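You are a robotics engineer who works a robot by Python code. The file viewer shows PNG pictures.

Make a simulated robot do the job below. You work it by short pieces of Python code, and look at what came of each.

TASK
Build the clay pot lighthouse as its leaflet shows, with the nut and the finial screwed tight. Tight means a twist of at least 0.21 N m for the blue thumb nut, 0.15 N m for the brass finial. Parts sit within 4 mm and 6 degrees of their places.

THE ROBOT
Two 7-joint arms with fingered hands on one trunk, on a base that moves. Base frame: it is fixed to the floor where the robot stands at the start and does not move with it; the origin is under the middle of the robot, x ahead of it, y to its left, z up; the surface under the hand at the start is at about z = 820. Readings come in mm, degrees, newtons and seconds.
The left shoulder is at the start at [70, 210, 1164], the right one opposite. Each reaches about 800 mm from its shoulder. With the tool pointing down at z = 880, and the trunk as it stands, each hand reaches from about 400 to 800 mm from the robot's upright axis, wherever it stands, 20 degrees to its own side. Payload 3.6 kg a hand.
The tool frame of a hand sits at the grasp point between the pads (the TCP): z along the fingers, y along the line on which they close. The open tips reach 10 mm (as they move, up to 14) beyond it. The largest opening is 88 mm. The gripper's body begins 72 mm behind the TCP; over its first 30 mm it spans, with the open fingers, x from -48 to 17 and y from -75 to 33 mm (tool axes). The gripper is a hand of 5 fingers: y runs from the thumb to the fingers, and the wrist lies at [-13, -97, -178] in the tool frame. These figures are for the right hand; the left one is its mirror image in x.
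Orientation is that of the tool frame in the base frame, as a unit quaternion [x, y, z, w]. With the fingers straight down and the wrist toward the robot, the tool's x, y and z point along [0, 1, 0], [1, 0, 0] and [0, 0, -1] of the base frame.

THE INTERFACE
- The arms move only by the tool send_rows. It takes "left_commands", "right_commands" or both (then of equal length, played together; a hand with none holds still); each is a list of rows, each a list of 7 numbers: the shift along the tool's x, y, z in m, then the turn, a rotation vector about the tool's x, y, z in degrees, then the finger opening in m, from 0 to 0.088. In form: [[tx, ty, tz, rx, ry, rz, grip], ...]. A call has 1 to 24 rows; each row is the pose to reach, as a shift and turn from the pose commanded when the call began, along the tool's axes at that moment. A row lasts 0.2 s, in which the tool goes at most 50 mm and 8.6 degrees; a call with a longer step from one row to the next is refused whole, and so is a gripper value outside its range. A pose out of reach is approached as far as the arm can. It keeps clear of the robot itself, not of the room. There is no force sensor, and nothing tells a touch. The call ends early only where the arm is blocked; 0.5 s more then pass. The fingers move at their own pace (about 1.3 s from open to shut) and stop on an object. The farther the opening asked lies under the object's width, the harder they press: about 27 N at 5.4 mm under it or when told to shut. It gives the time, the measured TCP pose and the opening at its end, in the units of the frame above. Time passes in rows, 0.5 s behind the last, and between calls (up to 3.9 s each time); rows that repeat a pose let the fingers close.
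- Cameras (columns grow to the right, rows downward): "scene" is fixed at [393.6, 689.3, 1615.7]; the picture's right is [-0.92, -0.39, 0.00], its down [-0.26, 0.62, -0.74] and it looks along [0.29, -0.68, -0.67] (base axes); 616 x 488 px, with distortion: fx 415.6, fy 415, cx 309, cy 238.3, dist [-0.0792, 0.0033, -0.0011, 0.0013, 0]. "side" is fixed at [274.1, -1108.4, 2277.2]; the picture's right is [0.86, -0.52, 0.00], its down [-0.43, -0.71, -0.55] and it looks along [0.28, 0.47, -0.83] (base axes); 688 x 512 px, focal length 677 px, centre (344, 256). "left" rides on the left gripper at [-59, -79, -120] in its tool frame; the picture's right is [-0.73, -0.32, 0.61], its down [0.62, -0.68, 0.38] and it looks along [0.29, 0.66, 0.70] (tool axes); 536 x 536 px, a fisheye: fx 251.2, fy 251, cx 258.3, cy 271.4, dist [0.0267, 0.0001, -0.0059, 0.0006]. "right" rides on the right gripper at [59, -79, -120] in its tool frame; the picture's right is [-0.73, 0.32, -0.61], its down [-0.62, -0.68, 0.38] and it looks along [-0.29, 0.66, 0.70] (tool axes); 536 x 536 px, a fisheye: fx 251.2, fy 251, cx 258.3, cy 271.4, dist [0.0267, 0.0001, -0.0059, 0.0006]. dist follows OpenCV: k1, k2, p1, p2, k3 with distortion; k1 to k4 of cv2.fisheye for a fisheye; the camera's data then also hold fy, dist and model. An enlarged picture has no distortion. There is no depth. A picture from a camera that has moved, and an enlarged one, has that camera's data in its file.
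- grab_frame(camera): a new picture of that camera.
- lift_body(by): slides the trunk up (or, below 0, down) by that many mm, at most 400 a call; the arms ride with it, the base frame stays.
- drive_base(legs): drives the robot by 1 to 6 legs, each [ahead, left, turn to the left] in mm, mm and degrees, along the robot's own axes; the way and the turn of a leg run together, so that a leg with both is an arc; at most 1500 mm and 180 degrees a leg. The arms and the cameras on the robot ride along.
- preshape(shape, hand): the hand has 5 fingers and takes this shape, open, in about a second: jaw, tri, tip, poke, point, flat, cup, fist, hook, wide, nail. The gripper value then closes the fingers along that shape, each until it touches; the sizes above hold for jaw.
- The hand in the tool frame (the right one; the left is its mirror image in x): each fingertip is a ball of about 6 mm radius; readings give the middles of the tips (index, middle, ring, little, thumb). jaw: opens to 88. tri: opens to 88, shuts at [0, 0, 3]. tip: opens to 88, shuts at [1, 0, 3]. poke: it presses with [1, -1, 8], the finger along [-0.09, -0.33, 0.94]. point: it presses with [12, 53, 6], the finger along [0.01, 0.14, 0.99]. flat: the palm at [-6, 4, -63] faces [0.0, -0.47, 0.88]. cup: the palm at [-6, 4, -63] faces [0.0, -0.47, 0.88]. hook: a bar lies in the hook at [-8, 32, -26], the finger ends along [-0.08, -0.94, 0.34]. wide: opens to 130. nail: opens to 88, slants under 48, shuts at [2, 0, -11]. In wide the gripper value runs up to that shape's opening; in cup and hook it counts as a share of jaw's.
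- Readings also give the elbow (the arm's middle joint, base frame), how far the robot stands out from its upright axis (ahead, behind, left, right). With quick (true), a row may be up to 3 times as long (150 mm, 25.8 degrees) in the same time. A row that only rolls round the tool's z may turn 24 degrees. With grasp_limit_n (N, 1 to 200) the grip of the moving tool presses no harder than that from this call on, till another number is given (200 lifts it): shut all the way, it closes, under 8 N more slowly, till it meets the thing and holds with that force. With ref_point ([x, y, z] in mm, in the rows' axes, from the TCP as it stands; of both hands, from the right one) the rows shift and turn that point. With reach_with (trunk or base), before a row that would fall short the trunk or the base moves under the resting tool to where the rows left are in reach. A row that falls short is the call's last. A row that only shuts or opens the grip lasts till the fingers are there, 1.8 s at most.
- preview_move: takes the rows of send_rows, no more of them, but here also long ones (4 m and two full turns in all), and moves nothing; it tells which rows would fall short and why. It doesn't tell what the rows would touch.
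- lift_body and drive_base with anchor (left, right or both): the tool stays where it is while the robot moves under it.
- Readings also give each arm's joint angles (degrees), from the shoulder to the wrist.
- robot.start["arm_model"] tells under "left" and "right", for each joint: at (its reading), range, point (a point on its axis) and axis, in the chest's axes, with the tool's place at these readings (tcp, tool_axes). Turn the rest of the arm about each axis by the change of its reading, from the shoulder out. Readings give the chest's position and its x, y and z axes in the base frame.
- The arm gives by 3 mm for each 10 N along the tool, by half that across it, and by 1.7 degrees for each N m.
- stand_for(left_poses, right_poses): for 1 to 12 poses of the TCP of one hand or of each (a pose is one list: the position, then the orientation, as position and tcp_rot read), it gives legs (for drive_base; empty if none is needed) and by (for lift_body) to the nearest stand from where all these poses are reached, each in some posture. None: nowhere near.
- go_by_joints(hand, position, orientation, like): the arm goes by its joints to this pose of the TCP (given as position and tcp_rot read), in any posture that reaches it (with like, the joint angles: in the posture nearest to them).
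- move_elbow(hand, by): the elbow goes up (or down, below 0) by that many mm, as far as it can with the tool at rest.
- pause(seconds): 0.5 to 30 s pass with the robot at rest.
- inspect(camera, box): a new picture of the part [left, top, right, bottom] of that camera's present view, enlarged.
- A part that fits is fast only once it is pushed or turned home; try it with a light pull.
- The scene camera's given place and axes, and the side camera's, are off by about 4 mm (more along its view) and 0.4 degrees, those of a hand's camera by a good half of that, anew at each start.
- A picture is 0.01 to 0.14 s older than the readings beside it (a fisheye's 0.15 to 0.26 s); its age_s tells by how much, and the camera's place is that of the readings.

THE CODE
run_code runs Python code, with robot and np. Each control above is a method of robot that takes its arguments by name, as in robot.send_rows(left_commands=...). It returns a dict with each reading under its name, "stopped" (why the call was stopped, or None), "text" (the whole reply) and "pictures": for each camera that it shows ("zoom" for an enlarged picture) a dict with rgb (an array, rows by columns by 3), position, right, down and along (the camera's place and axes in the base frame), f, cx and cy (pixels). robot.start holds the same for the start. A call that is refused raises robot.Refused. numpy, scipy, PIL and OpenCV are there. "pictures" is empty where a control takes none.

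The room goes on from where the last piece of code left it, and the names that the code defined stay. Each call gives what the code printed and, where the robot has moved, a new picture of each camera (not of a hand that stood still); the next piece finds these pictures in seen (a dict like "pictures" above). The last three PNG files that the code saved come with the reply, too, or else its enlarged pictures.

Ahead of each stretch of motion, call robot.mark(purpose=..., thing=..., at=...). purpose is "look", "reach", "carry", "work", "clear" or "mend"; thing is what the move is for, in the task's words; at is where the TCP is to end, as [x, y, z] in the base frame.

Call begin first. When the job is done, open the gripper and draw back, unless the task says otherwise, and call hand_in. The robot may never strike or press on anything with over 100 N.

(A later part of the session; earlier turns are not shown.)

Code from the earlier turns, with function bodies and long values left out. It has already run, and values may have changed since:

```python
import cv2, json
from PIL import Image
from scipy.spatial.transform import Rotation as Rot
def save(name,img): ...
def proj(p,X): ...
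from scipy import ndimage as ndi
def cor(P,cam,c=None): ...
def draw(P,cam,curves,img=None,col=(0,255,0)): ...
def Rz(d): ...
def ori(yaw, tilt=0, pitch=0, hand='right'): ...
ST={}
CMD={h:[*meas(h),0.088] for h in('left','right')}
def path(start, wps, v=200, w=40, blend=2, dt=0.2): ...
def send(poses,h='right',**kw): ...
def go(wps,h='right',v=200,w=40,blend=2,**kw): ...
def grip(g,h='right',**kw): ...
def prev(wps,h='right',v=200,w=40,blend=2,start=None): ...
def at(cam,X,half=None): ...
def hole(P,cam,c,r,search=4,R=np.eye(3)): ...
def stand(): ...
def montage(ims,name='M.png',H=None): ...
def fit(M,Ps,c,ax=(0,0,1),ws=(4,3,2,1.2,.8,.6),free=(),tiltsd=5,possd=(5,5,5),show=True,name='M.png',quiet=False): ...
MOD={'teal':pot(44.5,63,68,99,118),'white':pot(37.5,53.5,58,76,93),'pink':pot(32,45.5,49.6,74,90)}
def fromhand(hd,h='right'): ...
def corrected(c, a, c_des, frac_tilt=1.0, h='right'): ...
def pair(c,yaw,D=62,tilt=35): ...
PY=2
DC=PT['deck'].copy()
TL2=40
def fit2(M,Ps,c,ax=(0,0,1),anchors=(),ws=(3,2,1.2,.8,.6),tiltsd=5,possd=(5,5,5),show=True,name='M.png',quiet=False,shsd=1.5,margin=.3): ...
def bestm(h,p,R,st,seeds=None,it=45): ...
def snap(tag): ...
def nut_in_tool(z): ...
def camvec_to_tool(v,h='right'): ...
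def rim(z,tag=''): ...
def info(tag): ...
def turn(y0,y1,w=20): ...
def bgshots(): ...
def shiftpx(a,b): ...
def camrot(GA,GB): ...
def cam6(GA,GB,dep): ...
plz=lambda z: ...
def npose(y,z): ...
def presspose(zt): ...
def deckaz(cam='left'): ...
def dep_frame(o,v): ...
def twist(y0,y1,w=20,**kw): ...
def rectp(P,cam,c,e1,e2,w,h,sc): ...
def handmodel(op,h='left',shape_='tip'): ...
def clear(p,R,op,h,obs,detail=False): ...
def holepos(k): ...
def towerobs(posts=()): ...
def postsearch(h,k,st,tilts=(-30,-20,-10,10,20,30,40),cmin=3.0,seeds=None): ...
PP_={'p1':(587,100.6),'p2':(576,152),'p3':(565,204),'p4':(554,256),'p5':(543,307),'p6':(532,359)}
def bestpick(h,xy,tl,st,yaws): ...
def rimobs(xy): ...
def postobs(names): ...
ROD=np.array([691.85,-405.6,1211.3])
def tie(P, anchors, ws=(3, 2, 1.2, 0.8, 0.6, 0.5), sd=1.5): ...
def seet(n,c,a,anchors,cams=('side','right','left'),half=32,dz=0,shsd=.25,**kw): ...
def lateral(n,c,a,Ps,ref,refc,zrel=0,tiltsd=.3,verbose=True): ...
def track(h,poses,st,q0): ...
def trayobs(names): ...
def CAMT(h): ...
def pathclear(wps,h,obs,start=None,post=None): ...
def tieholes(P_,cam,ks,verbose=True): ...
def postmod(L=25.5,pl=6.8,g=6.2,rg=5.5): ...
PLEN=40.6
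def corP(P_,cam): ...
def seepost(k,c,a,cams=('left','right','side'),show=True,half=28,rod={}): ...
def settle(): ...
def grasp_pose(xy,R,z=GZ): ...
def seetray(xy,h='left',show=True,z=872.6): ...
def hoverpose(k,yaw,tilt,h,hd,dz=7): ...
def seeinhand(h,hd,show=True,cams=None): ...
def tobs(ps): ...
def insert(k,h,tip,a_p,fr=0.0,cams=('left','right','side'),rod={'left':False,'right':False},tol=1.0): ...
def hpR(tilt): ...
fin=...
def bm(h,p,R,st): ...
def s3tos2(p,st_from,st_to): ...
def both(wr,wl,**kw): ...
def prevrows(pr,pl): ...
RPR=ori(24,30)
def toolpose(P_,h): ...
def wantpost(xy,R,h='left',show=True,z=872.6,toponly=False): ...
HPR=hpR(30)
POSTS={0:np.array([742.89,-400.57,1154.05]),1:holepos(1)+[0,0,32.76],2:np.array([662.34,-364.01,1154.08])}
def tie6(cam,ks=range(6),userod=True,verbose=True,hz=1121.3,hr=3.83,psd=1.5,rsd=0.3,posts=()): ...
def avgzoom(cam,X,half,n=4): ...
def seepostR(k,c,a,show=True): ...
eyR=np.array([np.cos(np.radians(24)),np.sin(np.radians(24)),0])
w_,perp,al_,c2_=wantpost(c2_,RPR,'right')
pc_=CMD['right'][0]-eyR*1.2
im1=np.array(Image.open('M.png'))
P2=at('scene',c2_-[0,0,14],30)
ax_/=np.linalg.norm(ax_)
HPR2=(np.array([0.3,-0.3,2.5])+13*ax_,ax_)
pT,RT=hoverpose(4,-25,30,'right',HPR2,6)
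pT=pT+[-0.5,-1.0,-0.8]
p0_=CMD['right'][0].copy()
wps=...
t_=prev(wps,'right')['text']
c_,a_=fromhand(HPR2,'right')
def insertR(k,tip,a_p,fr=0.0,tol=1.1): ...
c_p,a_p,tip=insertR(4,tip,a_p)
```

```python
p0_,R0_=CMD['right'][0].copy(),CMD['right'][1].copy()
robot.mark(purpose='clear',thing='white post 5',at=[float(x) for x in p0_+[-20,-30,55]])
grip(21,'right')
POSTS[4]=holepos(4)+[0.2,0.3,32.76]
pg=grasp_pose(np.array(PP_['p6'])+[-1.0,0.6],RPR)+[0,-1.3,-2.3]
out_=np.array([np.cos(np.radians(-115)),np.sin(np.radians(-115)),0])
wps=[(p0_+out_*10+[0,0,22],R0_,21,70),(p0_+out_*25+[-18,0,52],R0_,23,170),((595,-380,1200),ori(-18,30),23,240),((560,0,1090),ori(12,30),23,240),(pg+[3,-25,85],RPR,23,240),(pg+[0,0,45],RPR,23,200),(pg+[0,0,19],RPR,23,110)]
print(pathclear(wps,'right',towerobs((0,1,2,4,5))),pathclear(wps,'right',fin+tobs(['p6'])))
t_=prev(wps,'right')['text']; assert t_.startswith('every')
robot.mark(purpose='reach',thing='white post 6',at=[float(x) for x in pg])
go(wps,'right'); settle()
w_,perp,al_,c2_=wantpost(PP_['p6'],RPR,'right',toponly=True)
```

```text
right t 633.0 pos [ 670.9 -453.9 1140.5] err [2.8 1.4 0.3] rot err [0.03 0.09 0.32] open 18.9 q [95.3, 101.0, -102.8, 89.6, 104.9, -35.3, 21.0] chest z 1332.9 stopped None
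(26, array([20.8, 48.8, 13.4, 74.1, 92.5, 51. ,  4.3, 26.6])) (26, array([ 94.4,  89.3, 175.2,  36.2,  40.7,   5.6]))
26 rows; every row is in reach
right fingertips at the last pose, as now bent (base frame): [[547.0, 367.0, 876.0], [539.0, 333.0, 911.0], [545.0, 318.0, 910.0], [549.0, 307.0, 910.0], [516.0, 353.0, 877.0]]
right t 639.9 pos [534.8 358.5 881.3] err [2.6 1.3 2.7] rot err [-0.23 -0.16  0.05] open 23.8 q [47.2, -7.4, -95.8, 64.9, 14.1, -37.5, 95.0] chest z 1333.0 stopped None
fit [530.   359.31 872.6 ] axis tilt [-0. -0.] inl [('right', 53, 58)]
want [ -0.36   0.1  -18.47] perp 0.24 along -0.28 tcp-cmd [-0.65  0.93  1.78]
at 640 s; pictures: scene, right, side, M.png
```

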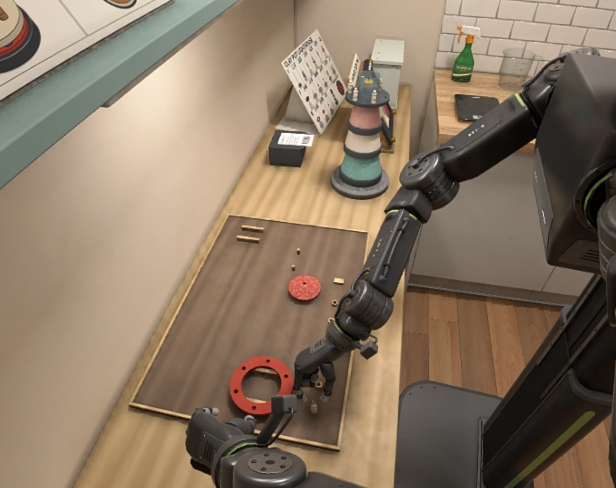

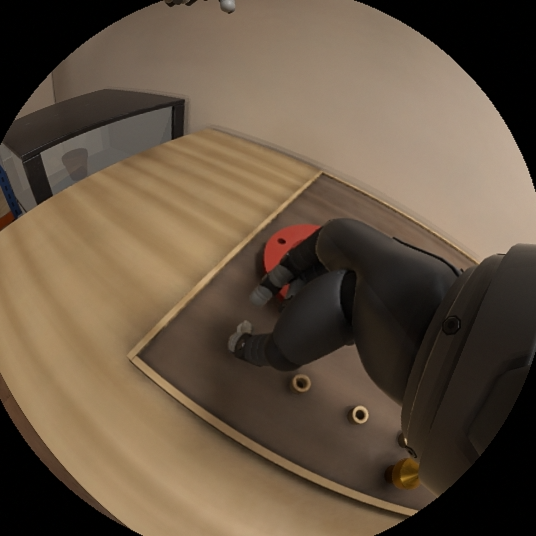

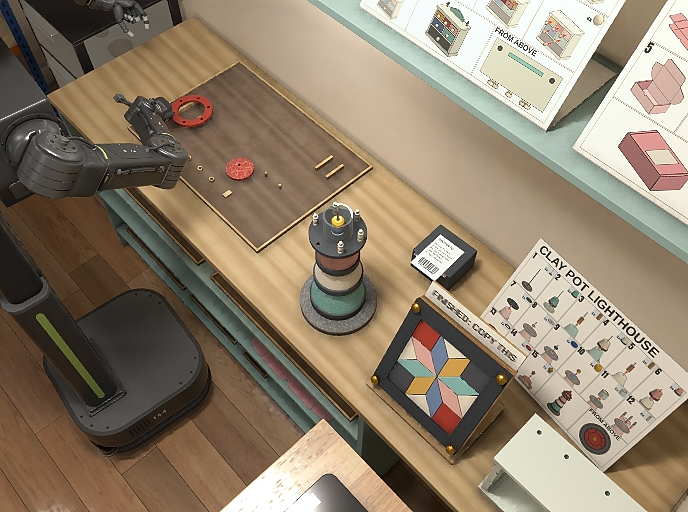

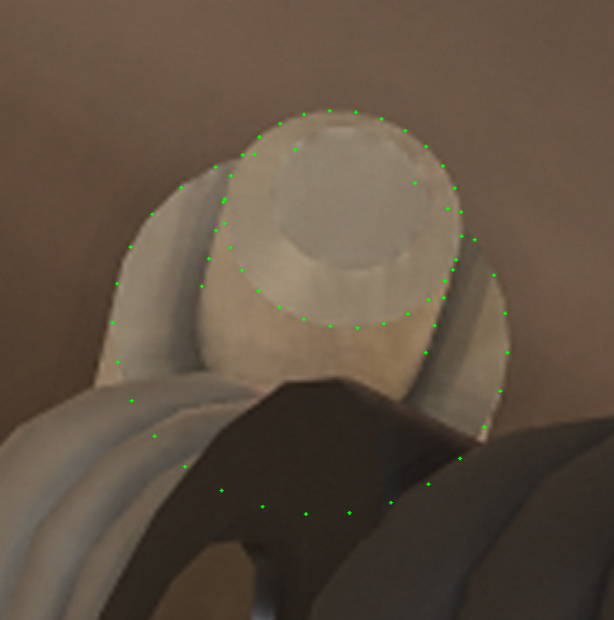

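```python
pc_=CMD['right'][0]+w_+[0,0,0.0]
go([(pc_+[0,0,11],RPR,23,50),(pc_,RPR,21,50)],'right'); settle()
w_,perp,al_,c2_=wantpost(c2_,RPR,'right')
if abs(perp)<0.8 and -2.0<al_<1.0:
    grip(0,'right',grasp_limit_n=8); hd_=seeinhand('right',HPR)
    im1=np.array(Image.open('M.png')); P2=at('scene',c2_-[0,0,14],30); montage([im1,P2['rgb']],'M.png',H=620)
```

```text
right t 642.3 pos [532.8 358.7 861. ] err [0.9 1.4 0.9] rot err [-0.23 -0.16  0.05] open 23.1 q [44.0, -8.8, -94.0, 60.2, 12.0, -34.7, 93.0] chest z 1331.3 stopped None
fit [530.76 359.28 872.6 ] axis tilt [-0.05  0.04] inl [('right', 107, 125)]
want [-0.15  0.14 -0.24] perp 0.18 along -0.08 tcp-cmd [0.25 0.76 2.03]
right t 644.4 pos [532.6 358.7 861. ] err [0.7 1.4 0.9] rot err [-0.23 -0.16  0.05] open 9.2 q [44.0, -8.8, -94.0, 60.2, 12.0, -34.7, 93.0] chest z 1331.3 stopped None
fit [532.92 360.63 873.43] axis tilt [2.8  1.98] inl [('right', 83, 96)]
groove in tool [1.01 0.32 1.2 ] axis [ 0.505  0.06  -0.861]
at 644 s; pictures: scene, right, side, M.png
```

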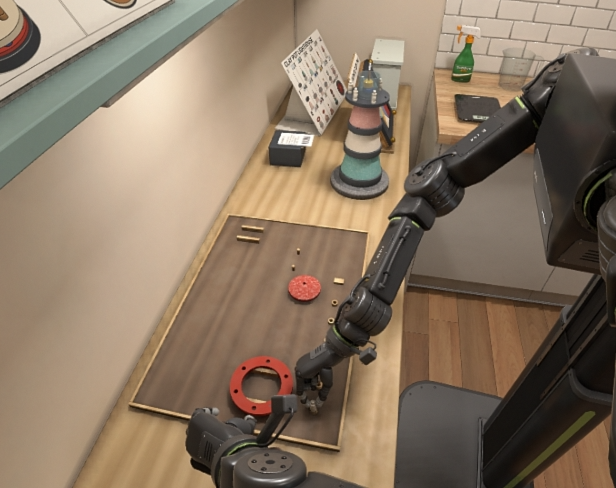

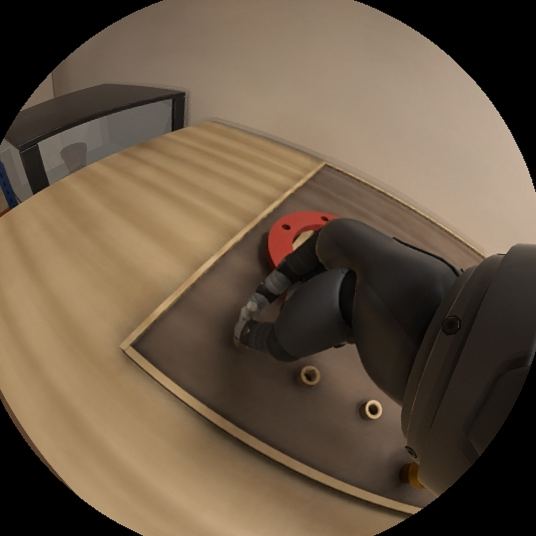

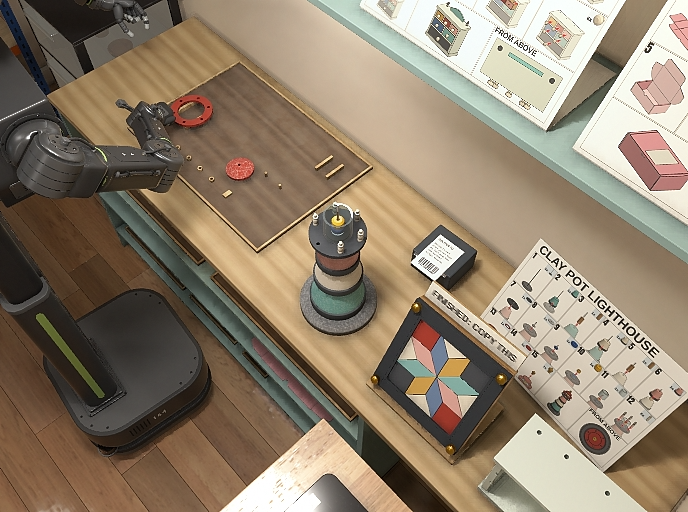

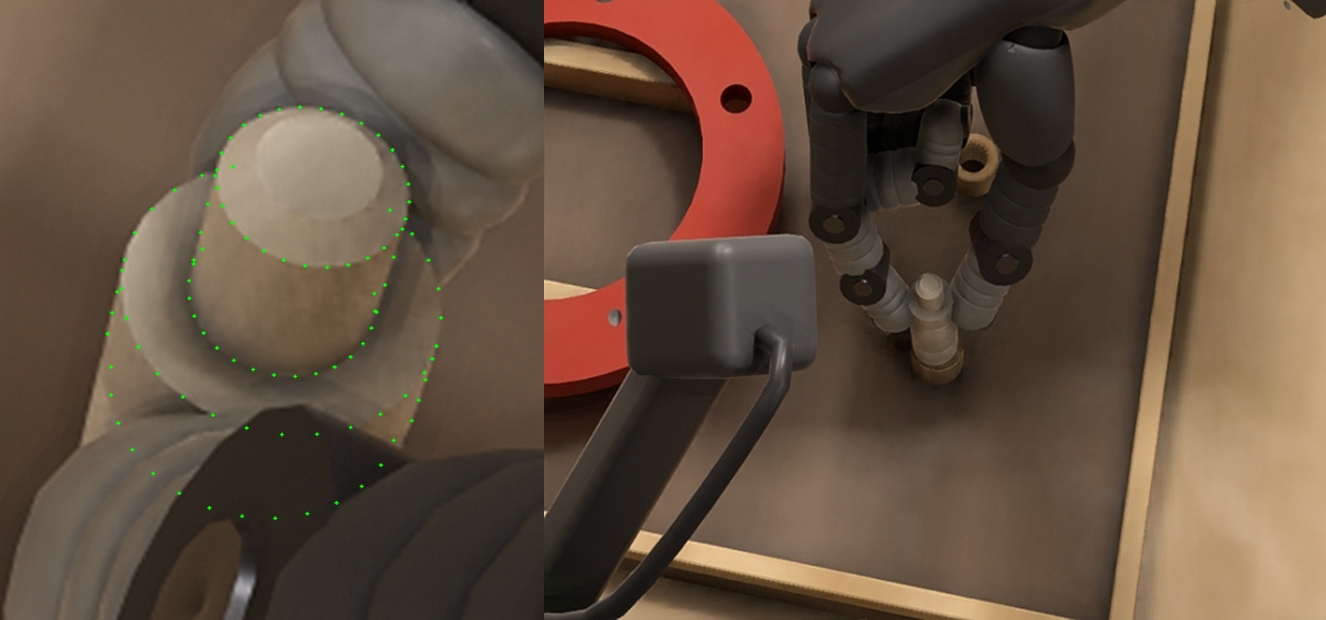

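```python
pT,RT=hoverpose(3,-52,30,'right',HPR2,6)
pT=pT+[-1.6,-1.4,-1.5]
p0_=CMD['right'][0].copy()
wps=[(p0_+[0,0,14],RPR,0,45),(p0_+[0,0,55],RPR,0,190),((555,0,1090),ori(0,30),0,240),((590,-350,1200),ori(-44,30),0,240),(pT+[-18,0,40],RT,0,200),(pT+[0,0,18],RT,0,110),(pT,RT,0,55)]
print(pathclear(wps,'right',towerobs((0,1,2,4,5))))
print(track('right',path(CMD['right'],wps),stand(),np.array(ST['right_joint angles'],float)))
t_=prev(wps,'right')['text']; assert t_.startswith('every')
robot.mark(purpose='carry',thing='white post 6 to its hole in the deck',at=[float(x) for x in pT+[0,0,-14]])
go(wps,'right'); settle()
def seepostR(k,c,a,show=True):
    appR=tie6('right',userod=False,posts=(2,4))
    appS=tie6('scene',userod=False,posts=(0,1,2),psd=1.0,rsd=0.05)
    Ql=[appR(at('right',c-np.array(a)*22,28)),appS(avgzoom('scene',c-np.array(a)*22,28))]
    seepost.Q=Ql
    r_=fit(MOD['post'],Ql,c,a,ws=(3,2,1.2,0.8,0.6,0.4),show=show)
    tip=r_[0]-r_[1]*PLEN
    print('tip-hole',(tip-holepos(k)).round(2))
    if show:
        im1=np.array(Image.open('M.png'))
        Q=Ql[1]; o=np.array(Q['position']); vd=c-o; vd[2]=0; vd/=np.linalg.norm(vd); e1=np.array([vd[1],-vd[0],0])
        im=np.ascontiguousarray(rectp(Q,'none',holepos(k)+[0,0,22],e1,np.array([0,0,-1.]),16,31,10)); cv2.line(im,(160,500),(160,560),(0,255,0),1)
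        montage([im1,im],'M.png',H=620)
    return r_[0],r_[1],tip
c_,a_=fromhand(HPR2,'right')
c_p,a_p,tip=seepostR(3,c_,a_)
```

```text
(26, array([12.3, 40.3, 25.9, 87. , 78.8, 38.1, 23.4, 65.4]))
(array([ 55., 108., -70., 117.,  49., -39., 105.]), np.float64(38.7), 0, np.float64(12.0), np.float64(35.0))
26 rows; right hand would fall short: row 12, 13, 14, 15, 16, 17, 18, 19, 20 (row 12: joint 4 at its end (1 is at the shoulder); short by 31.0 mm and 3.0 degrees; another posture of the arm reaches the last pose; with reach_with the robot looks for a place from which the rows are in reach)
right fingertips at the last pose, as now bent (base frame): [[647.0, -418.0, 1155.0], [614.0, -426.0, 1192.0], [600.0, -433.0, 1189.0], [592.0, -439.0, 1189.0], [634.0, -404.0, 1154.0]]
Traceback (most recent call last):
  File "code229", line 7, in <module>
    t_=prev(wps,'right')['text']; assert t_.startswith('every')
                                         ~~~~~~~~~~~~~^^^^^^^^^
AssertionError
at 644 s; pictures: scene, side
```

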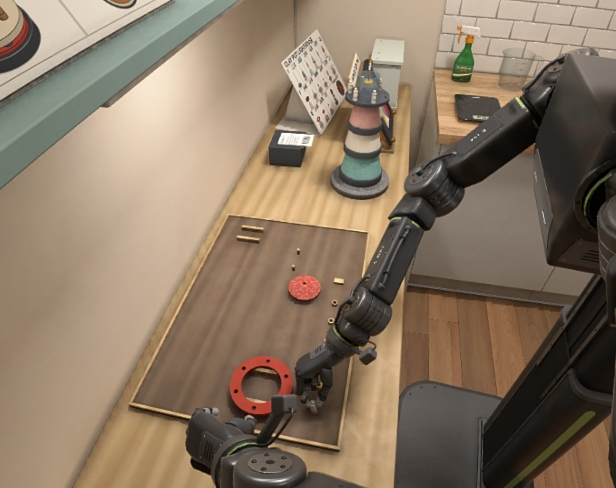

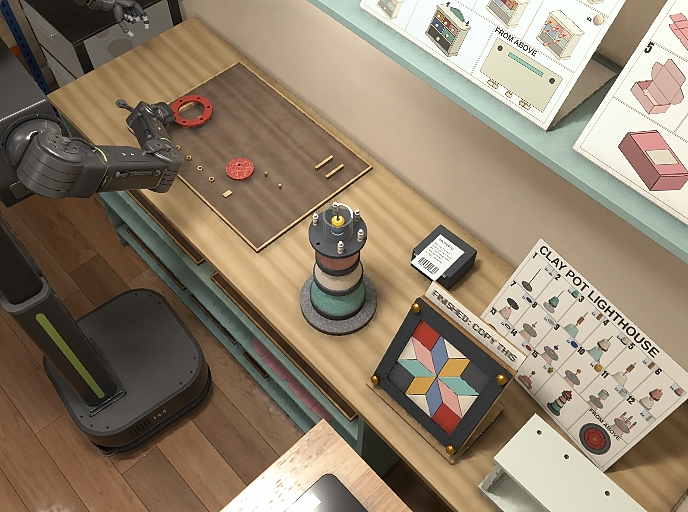

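```python
wps=[(p0_+[0,0,14],RPR,0,45),(p0_+[0,0,55],RPR,0,190),((610,20,1060),ori(8,30),0,240),((630,-250,1170),ori(-18,30),0,240),((618,-365,1203),ori(-38,30),0,220),(pT+[-10,0,36],RT,0,200),(pT+[0,0,18],RT,0,110),(pT,RT,0,55)]
print(pathclear(wps,'right',towerobs((0,1,2,4,5))))
print(track('right',path(CMD['right'],wps),stand(),np.array(ST['right_joint angles'],float)))
for p,R,g in path(CMD['right'],wps)[-14:]:
    tp_=p+R@(HPR2[0]-PLEN*HPR2[1]); print(tp_.round(),round(np.hypot(*(tp_-ROD)[:2])),end=' | ')
t_=prev(wps,'right')['text']
```

```text
(26, array([12.3, 40.3, 25.9, 87. , 78.8, 38.1, 23.4, 65.4]))
(array([ 62., 108., -75., 117.,  50., -41., 102.]), np.float64(0.0), 11, np.float64(11.0), np.float64(35.0))
[ 613.  -39. 1055.] 375 | [ 616.  -83. 1073.] 332 | [ 619. -126. 1091.] 289 | [ 623. -170. 1108.] 246 | [ 626. -213. 1126.] 203 | [ 627. -256. 1142.] 163 | [ 624. -298. 1155.] 127 | [ 620. -338. 1166.] 98 | [ 621. -373. 1169.] 78 | [ 627. -399. 1163.] 65 | [ 635. -411. 1151.] 57 | [ 639. -412. 1137.] 53 | [ 640. -412. 1129.] 53 | [ 640. -412. 1126.] 53 | 26 rows; every row is in reach
right fingertips at the last pose, as now bent (base frame): [[647.0, -418.0, 1155.0], [614.0, -426.0, 1192.0], [600.0, -433.0, 1189.0], [592.0, -439.0, 1189.0], [634.0, -404.0, 1154.0]]
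at 644 s; pictures: scene, side
```

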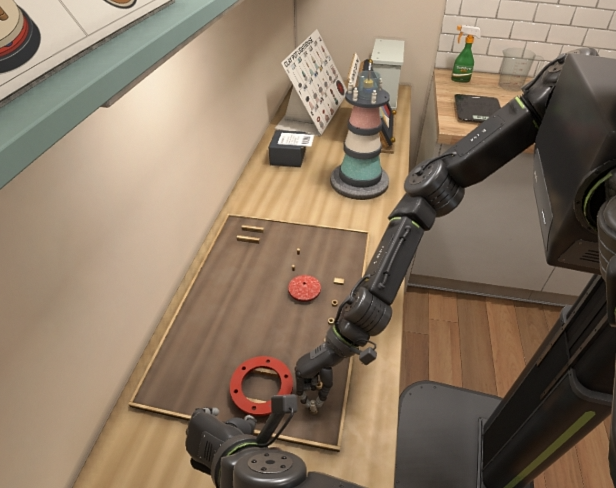

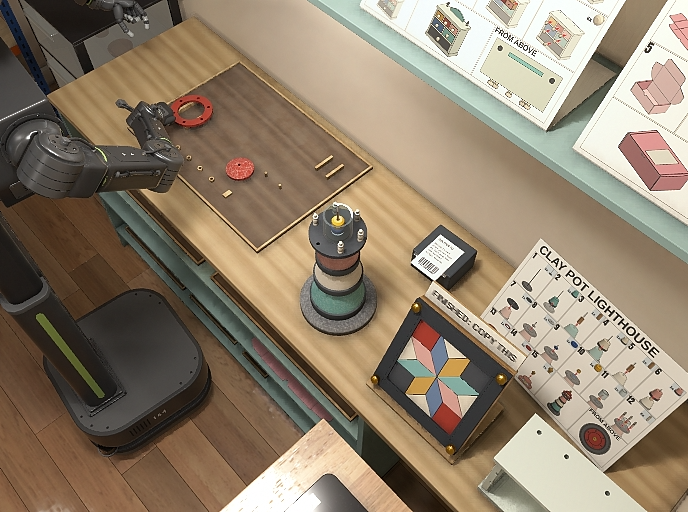

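```python
robot.mark(purpose='carry',thing='white post 6 to its hole in the deck',at=[float(x) for x in pT+[0,0,-14]])
go(wps,'right'); settle()
def seepostR(k,c,a,show=True):
    appR=tie6('right',userod=False,posts=(2,4))
    appS=tie6('scene',userod=False,posts=(0,1,2),psd=1.0,rsd=0.05)
    Ql=[appR(at('right',c-np.array(a)*22,28)),appS(avgzoom('scene',c-np.array(a)*22,28))]
    seepost.Q=Ql
    r_=fit(MOD['post'],Ql,c,a,ws=(3,2,1.2,0.8,0.6,0.4),show=show)
    tip=r_[0]-r_[1]*PLEN
    print('tip-hole',(tip-holepos(k)).round(2))
    if show:
        im1=np.array(Image.open('M.png'))
        Q=Ql[1]; o=np.array(Q['position']); vd=c-o; vd[2]=0; vd/=np.linalg.norm(vd); e1=np.array([vd[1],-vd[0],0])
        im=np.ascontiguousarray(rectp(Q,'none',holepos(k)+[0,0,22],e1,np.array([0,0,-1.]),16,31,10)); cv2.line(im,(160,500),(160,560),(0,255,0),1)
        montage([im1,im],'M.png',H=620)
    return r_[0],r_[1],tip
c_,a_=fromhand(HPR2,'right')
c_p,a_p,tip=seepostR(3,c_,a_)
```

```text
right t 651.3 pos [ 639.1 -411.6 1155.9] err [0.6 1.5 0.5] rot err [-0.07 -0.22  0.04] open 9.2 q [68.4, 108.1, -80.5, 118.0, 48.7, -42.6, 101.7] chest z 1334.0 stopped None
  right x [ 0.2   1.2  -0.26 -0.01 -0.16  0.09] [(3, 0.04), ('p2', 0.07), ('p4', 0.07)]
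  scene x [ 0.06 -0.86 -0.43 -0.    0.03  0.04] [(3, 0.14), ('p0', 0.12), ('p1', 0.28), ('p2', 0.15)]
fit [ 642.84 -411.56 1167.42] axis tilt [-0.52 -0.4 ] inl [('none', 121, 138), ('none', 117, 170)]
tip-hole [ 2.01 -0.62  5.52]
at 652 s; pictures: scene, right, side, M.png
```

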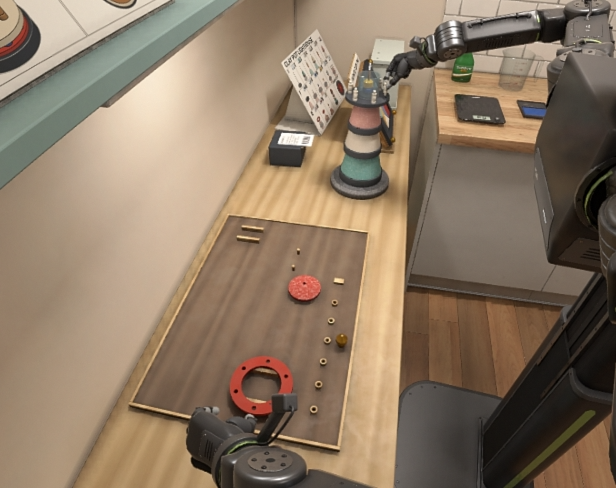

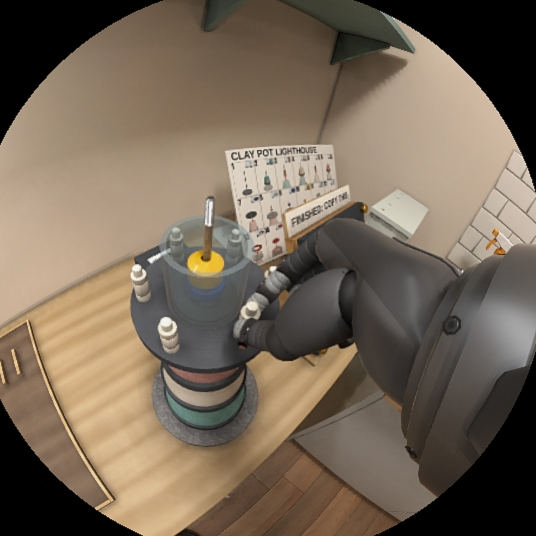

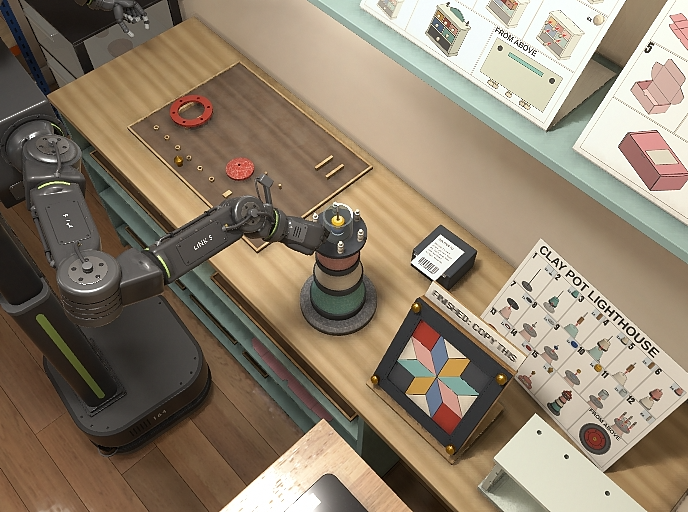

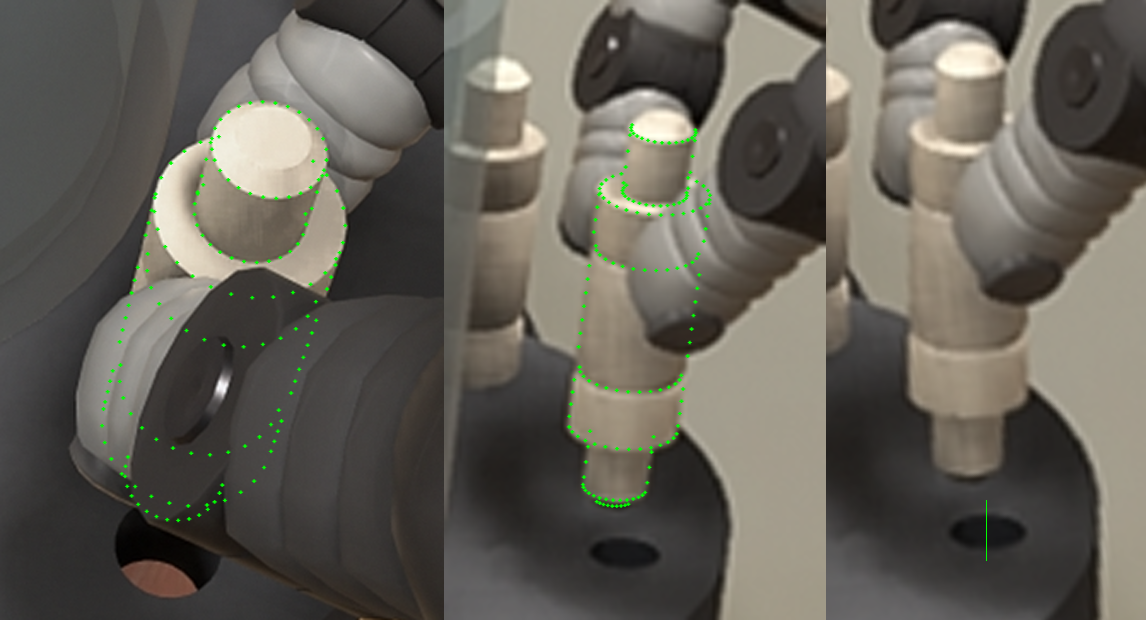

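```python
c_p,a_p,tip=insertR(3,tip,a_p)
```

```text
right t 652.6 pos [ 638.5 -411.6 1153.7] err [2.  0.9 2. ] rot err [ 0.07 -0.18 -0.03] open 9.1 q [68.3, 108.2, -81.0, 118.2, 48.0, -42.3, 102.3] chest z 1334.0 stopped None
  right x [ 0.18 -0.57 -0.63  0.05  0.03 -0.1 ] [('p2', 0.02), ('p4', 0.02)]
  scene x [-0.03  0.01 -0.    0.01  0.02  0.02] [('p0', 0.16), ('p1', 0.16), ('p2', 0.11)]
fit [ 640.56 -410.8  1163.93] axis tilt [-1.28  1.59] inl [('none', 121, 133), ('none', 125, 173)]
tip-hole [ 0.27 -1.27  2.05]
NOT INSERTED
at 653 s; pictures: scene, right, side, M.png
```

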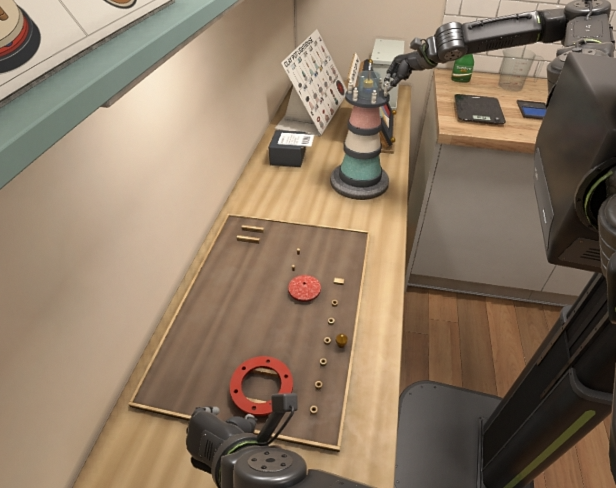

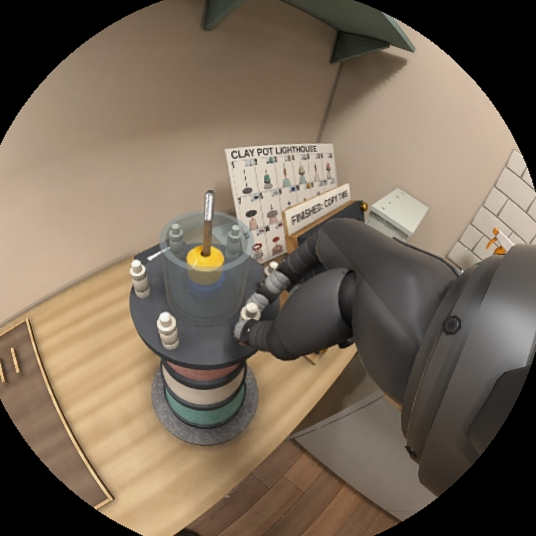

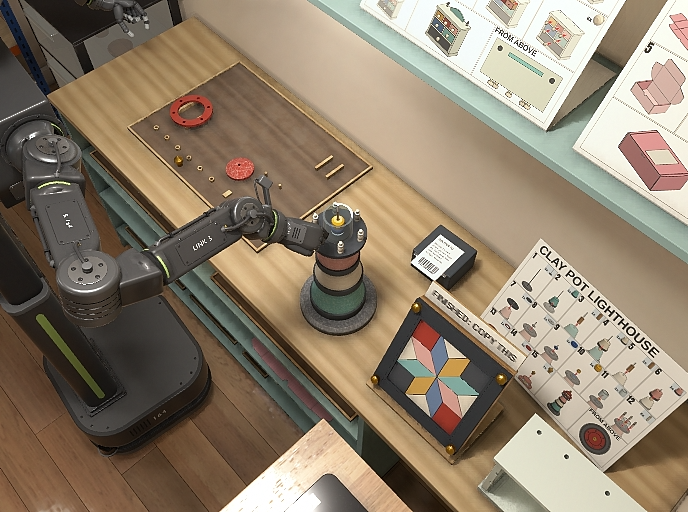

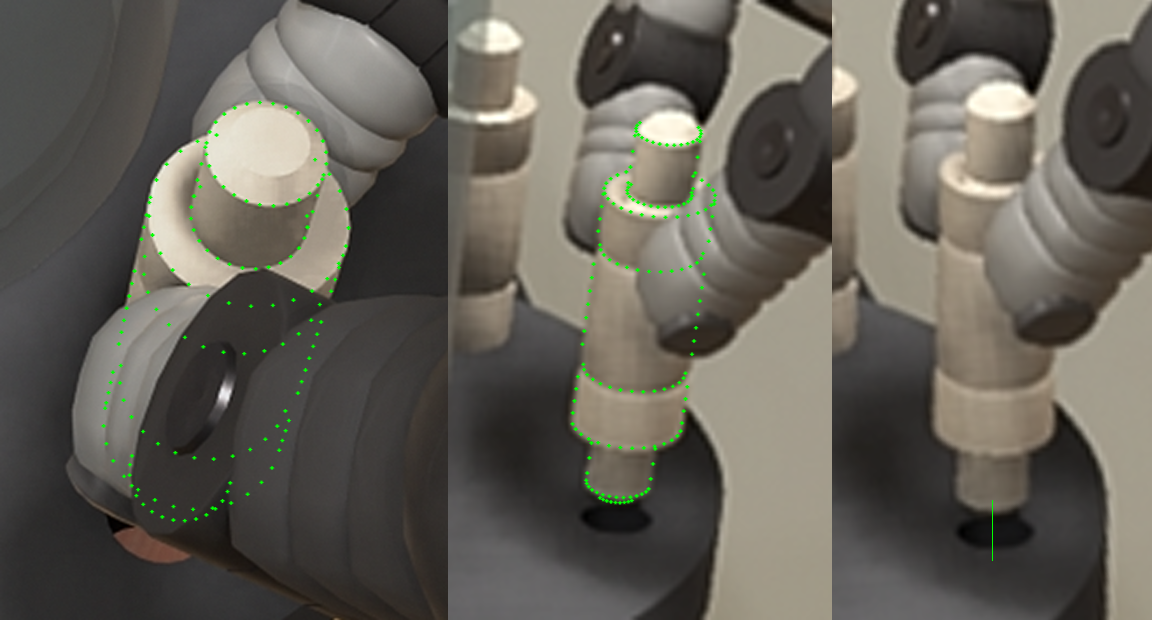

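```python
Q=seepost.Q[0]
appR=tie6('right',userod=False,posts=(2,4,1))
Q=appR(at('right',holepos(3)+[0,0,5],12))
t_=np.linspace(0,2*np.pi,60); cir=holepos(3)+np.c_[3.83*np.cos(t_),3.83*np.sin(t_),0*t_]
im=draw(Q,'none',[cir])
print(hole(Q,'none',holepos(3),3.83))
save('M.png',im)
```

```text
right x [ 0.42 -0.57 -0.35  0.02  0.19 -0.  ] [('p2', 0.11), ('p4', 0.04), ('p1', 0.09)]
(array([268.57766371, 297.94325373]), array([ 640.79653936, -411.20599882, 1121.3       ]), np.float64(4.216348994015349), np.float64(0.24765507845899748))
at 653 s; pictures: M.png
```

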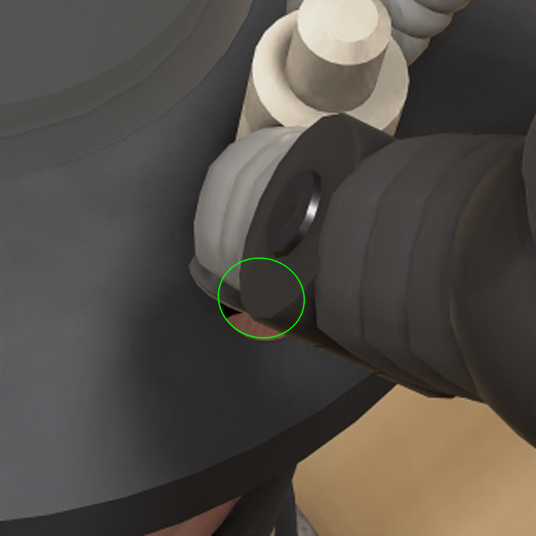

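```python
p0_,R0_=CMD['right'][0].copy(),CMD['right'][1].copy()
d_=np.array([-0.1,0.8,0])
go([(p0_+d_+[0,0,-1.0],R0_,0,5),(p0_+d_+[0,0,-5.3],R0_,0,7)],'right'); settle()
c_p,a_p,tip=seepostR(3,holepos(3)+[0,0.3,-3+PLEN],np.array([-0.01,0.01,1.]))
if (tip-holepos(3))[2]<-1.8 and np.linalg.norm((tip-holepos(3))[:2])<1.2:
    go([(CMD['right'][0]+[0,0,-8.7-(tip-holepos(3))[2]],R0_,0,10)],'right'); settle()
    c_p,a_p,tip=seepostR(3,holepos(3)+[0,0,-7.8+PLEN],np.array([0,0,1.]))
```

```text
right t 654.8 pos [ 636.8 -410.2 1148.3] err [0.4 1.5 1.9] rot err [ 0.04 -0.19  0.07] open 9.0 q [68.1, 107.9, -81.9, 118.2, 46.6, -41.7, 103.5] chest z 1334.0 stopped None
  right x [ 0.51  0.36 -0.85  0.13  0.01  0.04] [('p2', 0.01), ('p4', 0.02)]
  scene x [ 0.01 -0.01 -0.02  0.01  0.02  0.02] [('p0', 0.15), ('p1', 0.17), ('p2', 0.1)]
fit [ 640.96 -410.39 1158.34] axis tilt [-0.88  0.77] inl [('none', 119, 138), ('none', 115, 171)]
tip-hole [ 0.38 -0.28 -3.55]
right t 656.5 pos [ 637.5 -410.1 1143.3] err [1.1 1.6 2. ] rot err [ 0.1  -0.28 -0.04] open 9.1 q [67.9, 107.8, -82.6, 118.1, 45.5, -41.1, 104.5] chest z 1334.0 stopped None
  right x [ 0.77 -0.18 -0.8   0.06 -0.02  0.05] [('p2', 0.02), ('p4', 0.02)]
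  scene x [ 0.02 -0.03 -0.01  0.01  0.02  0.02] [('p0', 0.15), ('p1', 0.16), ('p2', 0.12)]
fit [ 640.92 -410.69 1153.94] axis tilt [-0.12  0.03] inl [('none', 120, 139), ('none', 102, 170)]
tip-hole [-0.2  -0.06 -7.96]
at 657 s; pictures: scene, right, side, M.png
```

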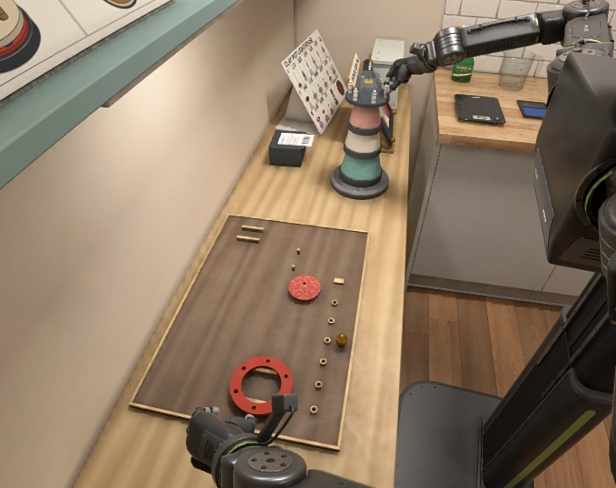

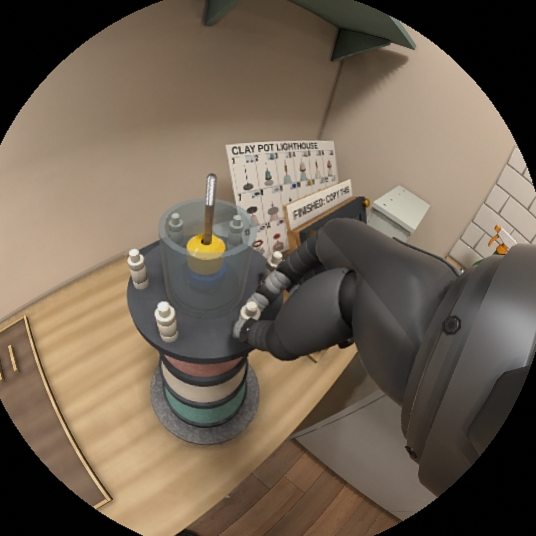

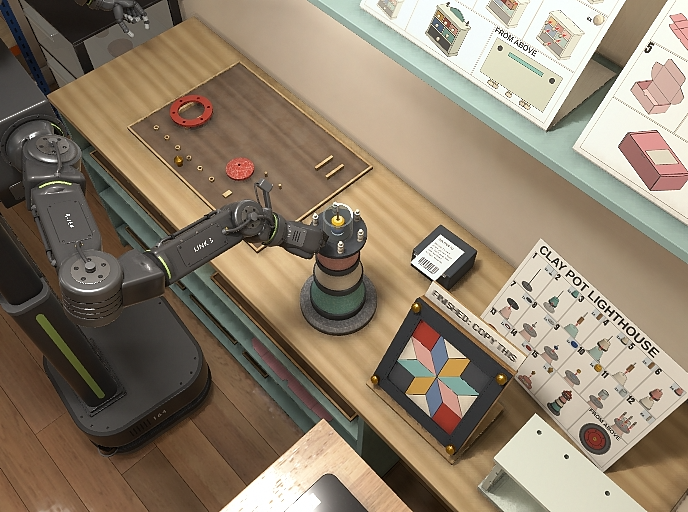

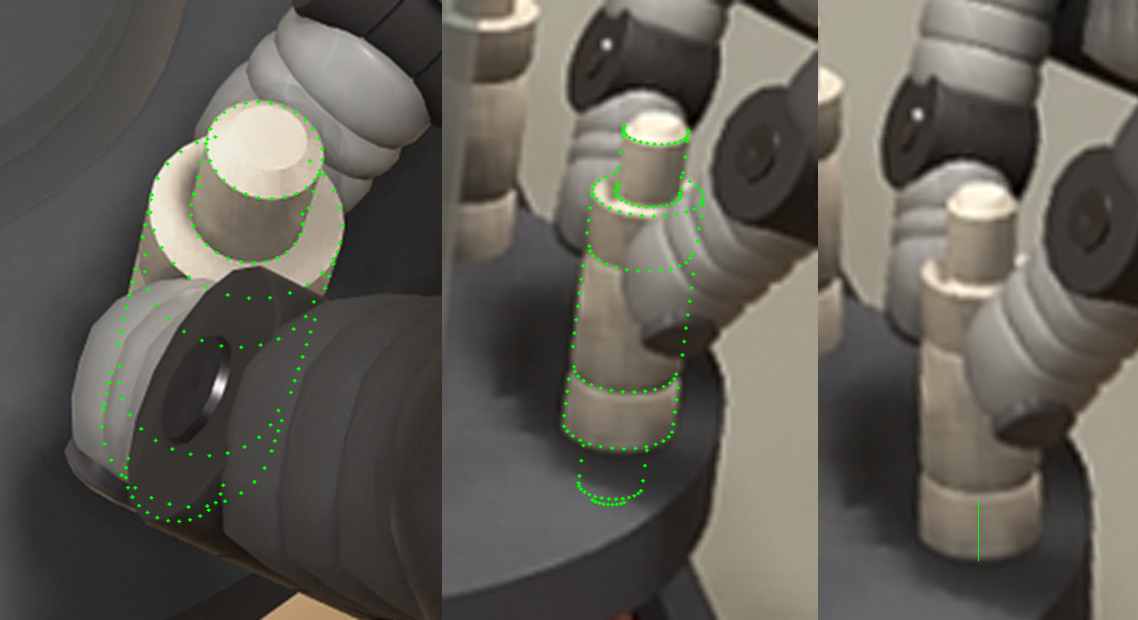

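```python
print(DC,PY,TL2)
print(pair(np.array([0,0,0.]),0,62,40))
RINGC=np.array([644.5,358.3,851.7]); RY=12.1
st=stand()
for zt in [1332,1280,1240,1200,1160]:
    s_=(st[0],st[1],st[2],zt)
    out=[]
    for z in [841,900]:
        pr_=pair(np.array([644.5,358.3,z]),RY,62,40)
        for h in ['right','left']:
            r_=bestm(h,pr_[h][0],pr_[h][1],s_)
            out.append(None if r_ is None else (round(r_[2]),r_[0].round().astype(int).tolist()))
    print(zt,out)
print(ST['trunk travel left (down, up)'])
for s_ in [(156,-85,-14.7,1365),(156,-85,-14.7,1400),(156,-70,-12,1365)]:
    out=[]
    for z in [1135,1240]:
        pr_=pair(np.array([ROD[0],ROD[1],z]),-24.3,57,40)
        for h in ['right','left']:
            r_=bestm(h,pr_[h][0],pr_[h][1],s_)
            out.append(None if r_ is None else (round(r_[2]),r_[0].round().astype(int).tolist()))
    print(s_,out)
```

```text
[886.52802542 -31.66594644 857.95697893] 2 40
{'right': (array([  0., -62.,   0.]), array([[ 0.        ,  1.        ,  0.        ],
       [ 0.76604444,  0.        ,  0.64278761],
       [ 0.64278761,  0.        , -0.76604444]])), 'left': (array([ 0., 62.,  0.]), array([[ 0.        ,  1.        ,  0.        ],
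       [ 0.76604444,  0.        , -0.64278761],
       [-0.64278761,  0.        , -0.76604444]]))}
1332 [(15, [47, -8, -91, 36, 21, -10, 94]), (51, [47, 52, -96, 62, 19, 18, 104]), (24, [52, 1, -90, 58, 20, -23, 99]), (51, [14, 49, -31, 77, 96, -30, -2])]
1280 [(23, [51, 0, -91, 56, 20, -22, 99]), (51, [14, 48, -30, 75, 97, -30, -4]), (28, [56, 5, -90, 69, 24, -31, 100]), (49, [14, 56, -29, 86, 91, -32, 11])]
1240 [(26, [55, 3, -90, 66, 22, -29, 99]), (50, [14, 54, -31, 83, 93, -31, 7]), (30, [60, 7, -89, 76, 27, -36, 100]), (52, [48, 71, -77, 92, 112, -16, 12])]
1200 [(29, [58, 6, -89, 73, 25, -34, 100]), (53, [41, 69, -70, 90, 111, -16, 8]), (31, [65, 8, -89, 81, 31, -41, 100]), (47, [60, 75, -86, 97, 108, -17, 20])]
1160 [(31, [63, 8, -89, 79, 29, -39, 100]), (49, [55, 73, -83, 95, 110, -16, 16]), (32, [70, 9, -88, 85, 35, -44, 101]), (43, [72, 78, -93, 101, 105, -20, 26])]
[-869.0, 71.0]
(156, -85, -14.7, 1365) [(46, [75, 64, -89, 98, 76, -27, 62]), (37, [78, 14, -91, 73, 65, -32, 73]), (42, [87, 66, -86, 101, 84, -39, 61]), (38, [88, 15, -87, 77, 74, -42, 72])]
(156, -85, -14.7, 1400) [(49, [71, 62, -90, 95, 73, -22, 62]), (36, [73, 13, -90, 70, 63, -30, 71]), (43, [83, 66, -86, 101, 81, -35, 61]), (38, [85, 15, -88, 77, 70, -39, 73])]
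(156, -70, -12, 1365) [(46, [75, 69, -89, 98, 81, -25, 57]), (30, [78, 7, -91, 66, 69, -32, 68]), (42, [87, 71, -86, 101, 88, -39, 57]), (31, [88, 8, -86, 70, 76, -41, 68])]
at 657 s; pictures: none, as the robot has not moved
```

```python
MOD['ring']={'prof':np.array([[39,-7.],[39,0],[61.3,0],[61.3,-7],[39,-7.01]]),'edges':[0,1,2,3],'sides':[2]}
Ps_=[at(cam,RINGC-[0,0,3],72) for cam in ['left','scene','side']]
r_=fit2(MOD['ring'],Ps_,RINGC,(0,0,1),tiltsd=1)
print(r_)
def ringholes(cam,c,a=np.array([0,0,1.]),az0=102.1,app=None,verbose=True):
    Rr_=Rot.from_rotvec(np.cross([0,0,1.],a)).as_matrix()
    out={}
    for k in range(6):
        t=np.radians(az0+60*k); X=c+Rr_@np.array([50.9*np.cos(t),50.9*np.sin(t),0])
        try:
            P_=at(cam,X,14); cm=cam
            if app is not None: P_=app(P_); cm='none'
            uv,c_,r_,e_=hole(P_,cm,X,4.3,R=Rr_)
            if abs(r_-4.3)<0.25 and e_<0.08: out[k]=(X,c_,r_)
        except Exception as e: pass
    if len(out)>=2:
        A=np.array([v[0] for v in out.values()]); B=np.array([v[1] for v in out.values()])
        A0=(A-A.mean(0))@Rr_; B0=(B-B.mean(0))@Rr_
        th=np.arctan2((A0[:,0]*B0[:,1]-A0[:,1]*B0[:,0]).sum(),(A0[:,:2]*B0[:,:2]).sum())
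        cc=B.mean(0)+Rr_@Rz(np.degrees(th))@Rr_.T@(c-A.mean(0))
        sc=np.linalg.norm(B0)/np.linalg.norm(A0)
        if verbose: print(cam,list(out),'r',np.round([v[2] for v in out.values()],2),'centre',cc.round(2),'az %.2f scale %.4f'%(az0+np.degrees(th),sc))
        return cc,az0+np.degrees(th)
    print(cam,'holes',list(out))
for cam in ['left','scene','side']: ringholes(cam,r_[0])
```

```text
fit [644.57 357.45 852.38] tilt [-0.1  -0.87] camshift [-0.   0.  -0.   0.5 -3.1 -3.3] inl [('le', 155, 222), ('sc', 90, 193), ('si', 77, 224)]
(array([644.57457086, 357.45127457, 852.37575879]), array([-0.00172037, -0.0151346 ,  0.99988399]), array([-2.62052066e-21,  4.92823224e-20, -8.21517881e-21]))
left [0, 1, 2, 3, 4, 5] r [4.29 4.29 4.29 4.29 4.27 4.27] centre [645.36 359.18 852.38] az 102.07 scale 0.9939
scene [0, 2, 3, 4, 5] r [4.31 4.31 4.32 4.3  4.3 ] centre [644.26 358.66 852.38] az 102.05 scale 1.0015
side [0, 1, 2, 3, 4, 5] r [4.33 4.3  4.29 4.31 4.32 4.31] centre [644.21 357.75 852.38] az 102.13 scale 1.0023
at 657 s; pictures: M.png
```

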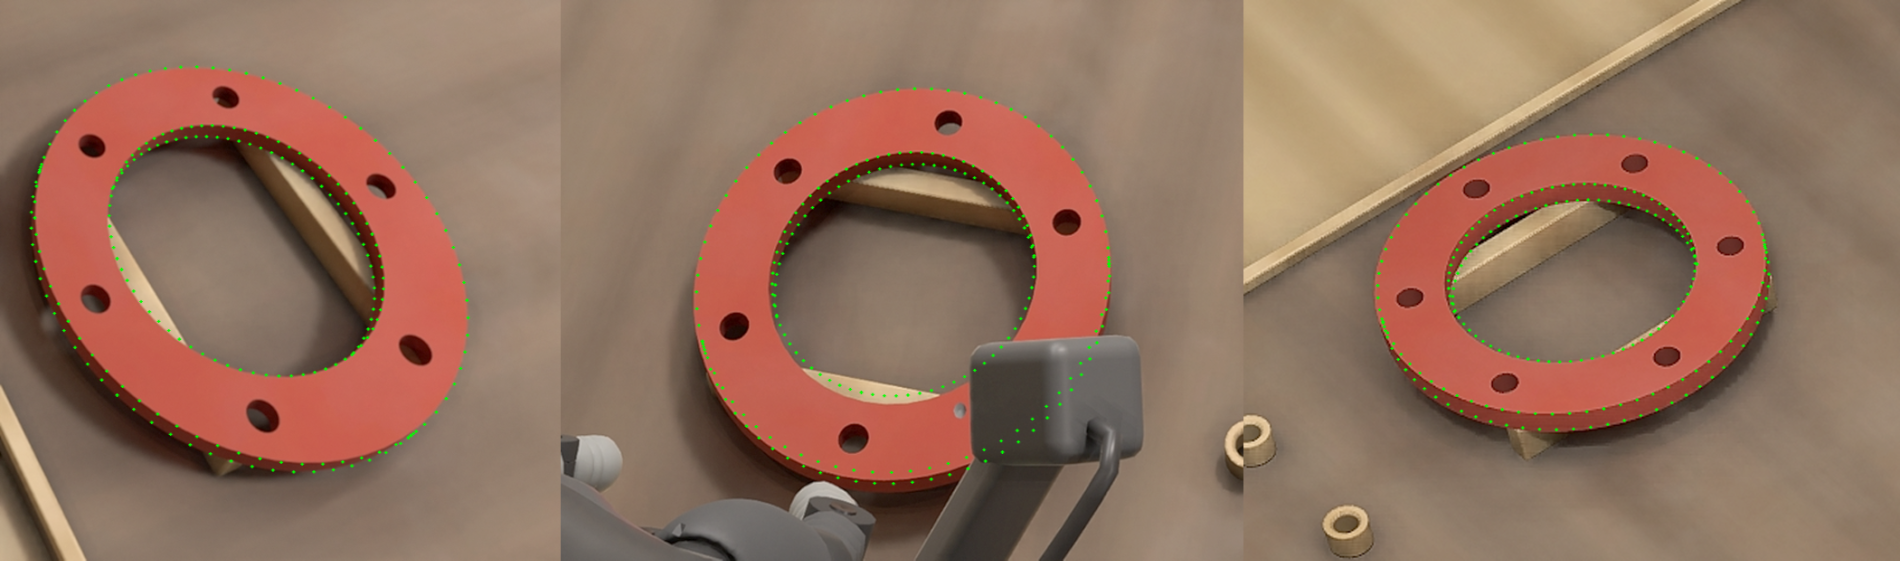

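```python
def radial(P_,cam,c,rs,z=0,azs=np.arange(0,360,10)):
    out=[]
    g=P_['rgb'].astype(np.float32); Q=cor(P_,cam)
    for az in azs:
        X=c+np.c_[rs*np.cos(np.radians(az)),rs*np.sin(np.radians(az)),0*rs+z]
        uv=proj(Q,X); v=np.stack([ndi.map_coordinates(g[...,i],[uv[:,1],uv[:,0]],order=1) for i in range(3)],1)
        d=np.abs(np.gradient(ndi.gaussian_filter1d(v[:,0],2))); out.append(rs[d.argmax()])
    return np.array(out)
for cam,c in [('scene',np.array([644.26,358.66,852.38])),('side',np.array([644.21,357.75,852.38]))]:
    P_=at(cam,c,72)
    print(cam,np.round(radial(P_,cam,c,np.arange(57,66,0.05)),1)); print(np.round(radial(P_,cam,c,np.arange(35,44,0.05)),1))
```

```text
scene [61.8 61.8 61.8 61.9 62.  61.9 61.9 62.  62.  62.  64.8 62.1 62.  62.2
 63.9 64.3 63.7 58.  60.3 62.1 61.9 61.9 62.  61.9 61.8 61.9 61.9 61.9
 62.  61.7 61.7 61.9 61.9 61.8 61.8 61.9]
[39.7 39.7 39.8 39.9 39.8 39.9 39.8 39.9 36.7 40.  39.9 40.1 35.7 38.5
 40.  36.8 35.6 38.9 39.9 39.9 39.9 39.8 39.8 39.9 39.8 39.7 39.8 39.7
 39.8 39.8 39.9 39.7 39.7 39.8 39.7 39.7]
side [62.1 62.  62.1 61.9 62.1 61.8 61.7 62.1 62.1 61.9 62.1 62.  61.9 62.
 62.1 61.8 61.9 62.  62.  61.9 61.9 62.  61.9 61.8 61.6 62.  61.9 62.
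 61.9 61.9 61.9 62.  62.  61.7 61.7 62. ]
[39.9 39.9 39.9 39.9 39.9 39.8 39.9 39.9 39.9 39.7 40.  39.9 39.9 39.9
 39.7 36.4 39.6 39.7 39.8 39.8 40.  40.  39.8 40.1 39.6 39.6 39.7 39.1
 38.1 38.4 39.7 39.8 39.8 39.6 39.7 39.8]
at 657 s; pictures: 1921_zoom.png, 1922_zoom.png
```

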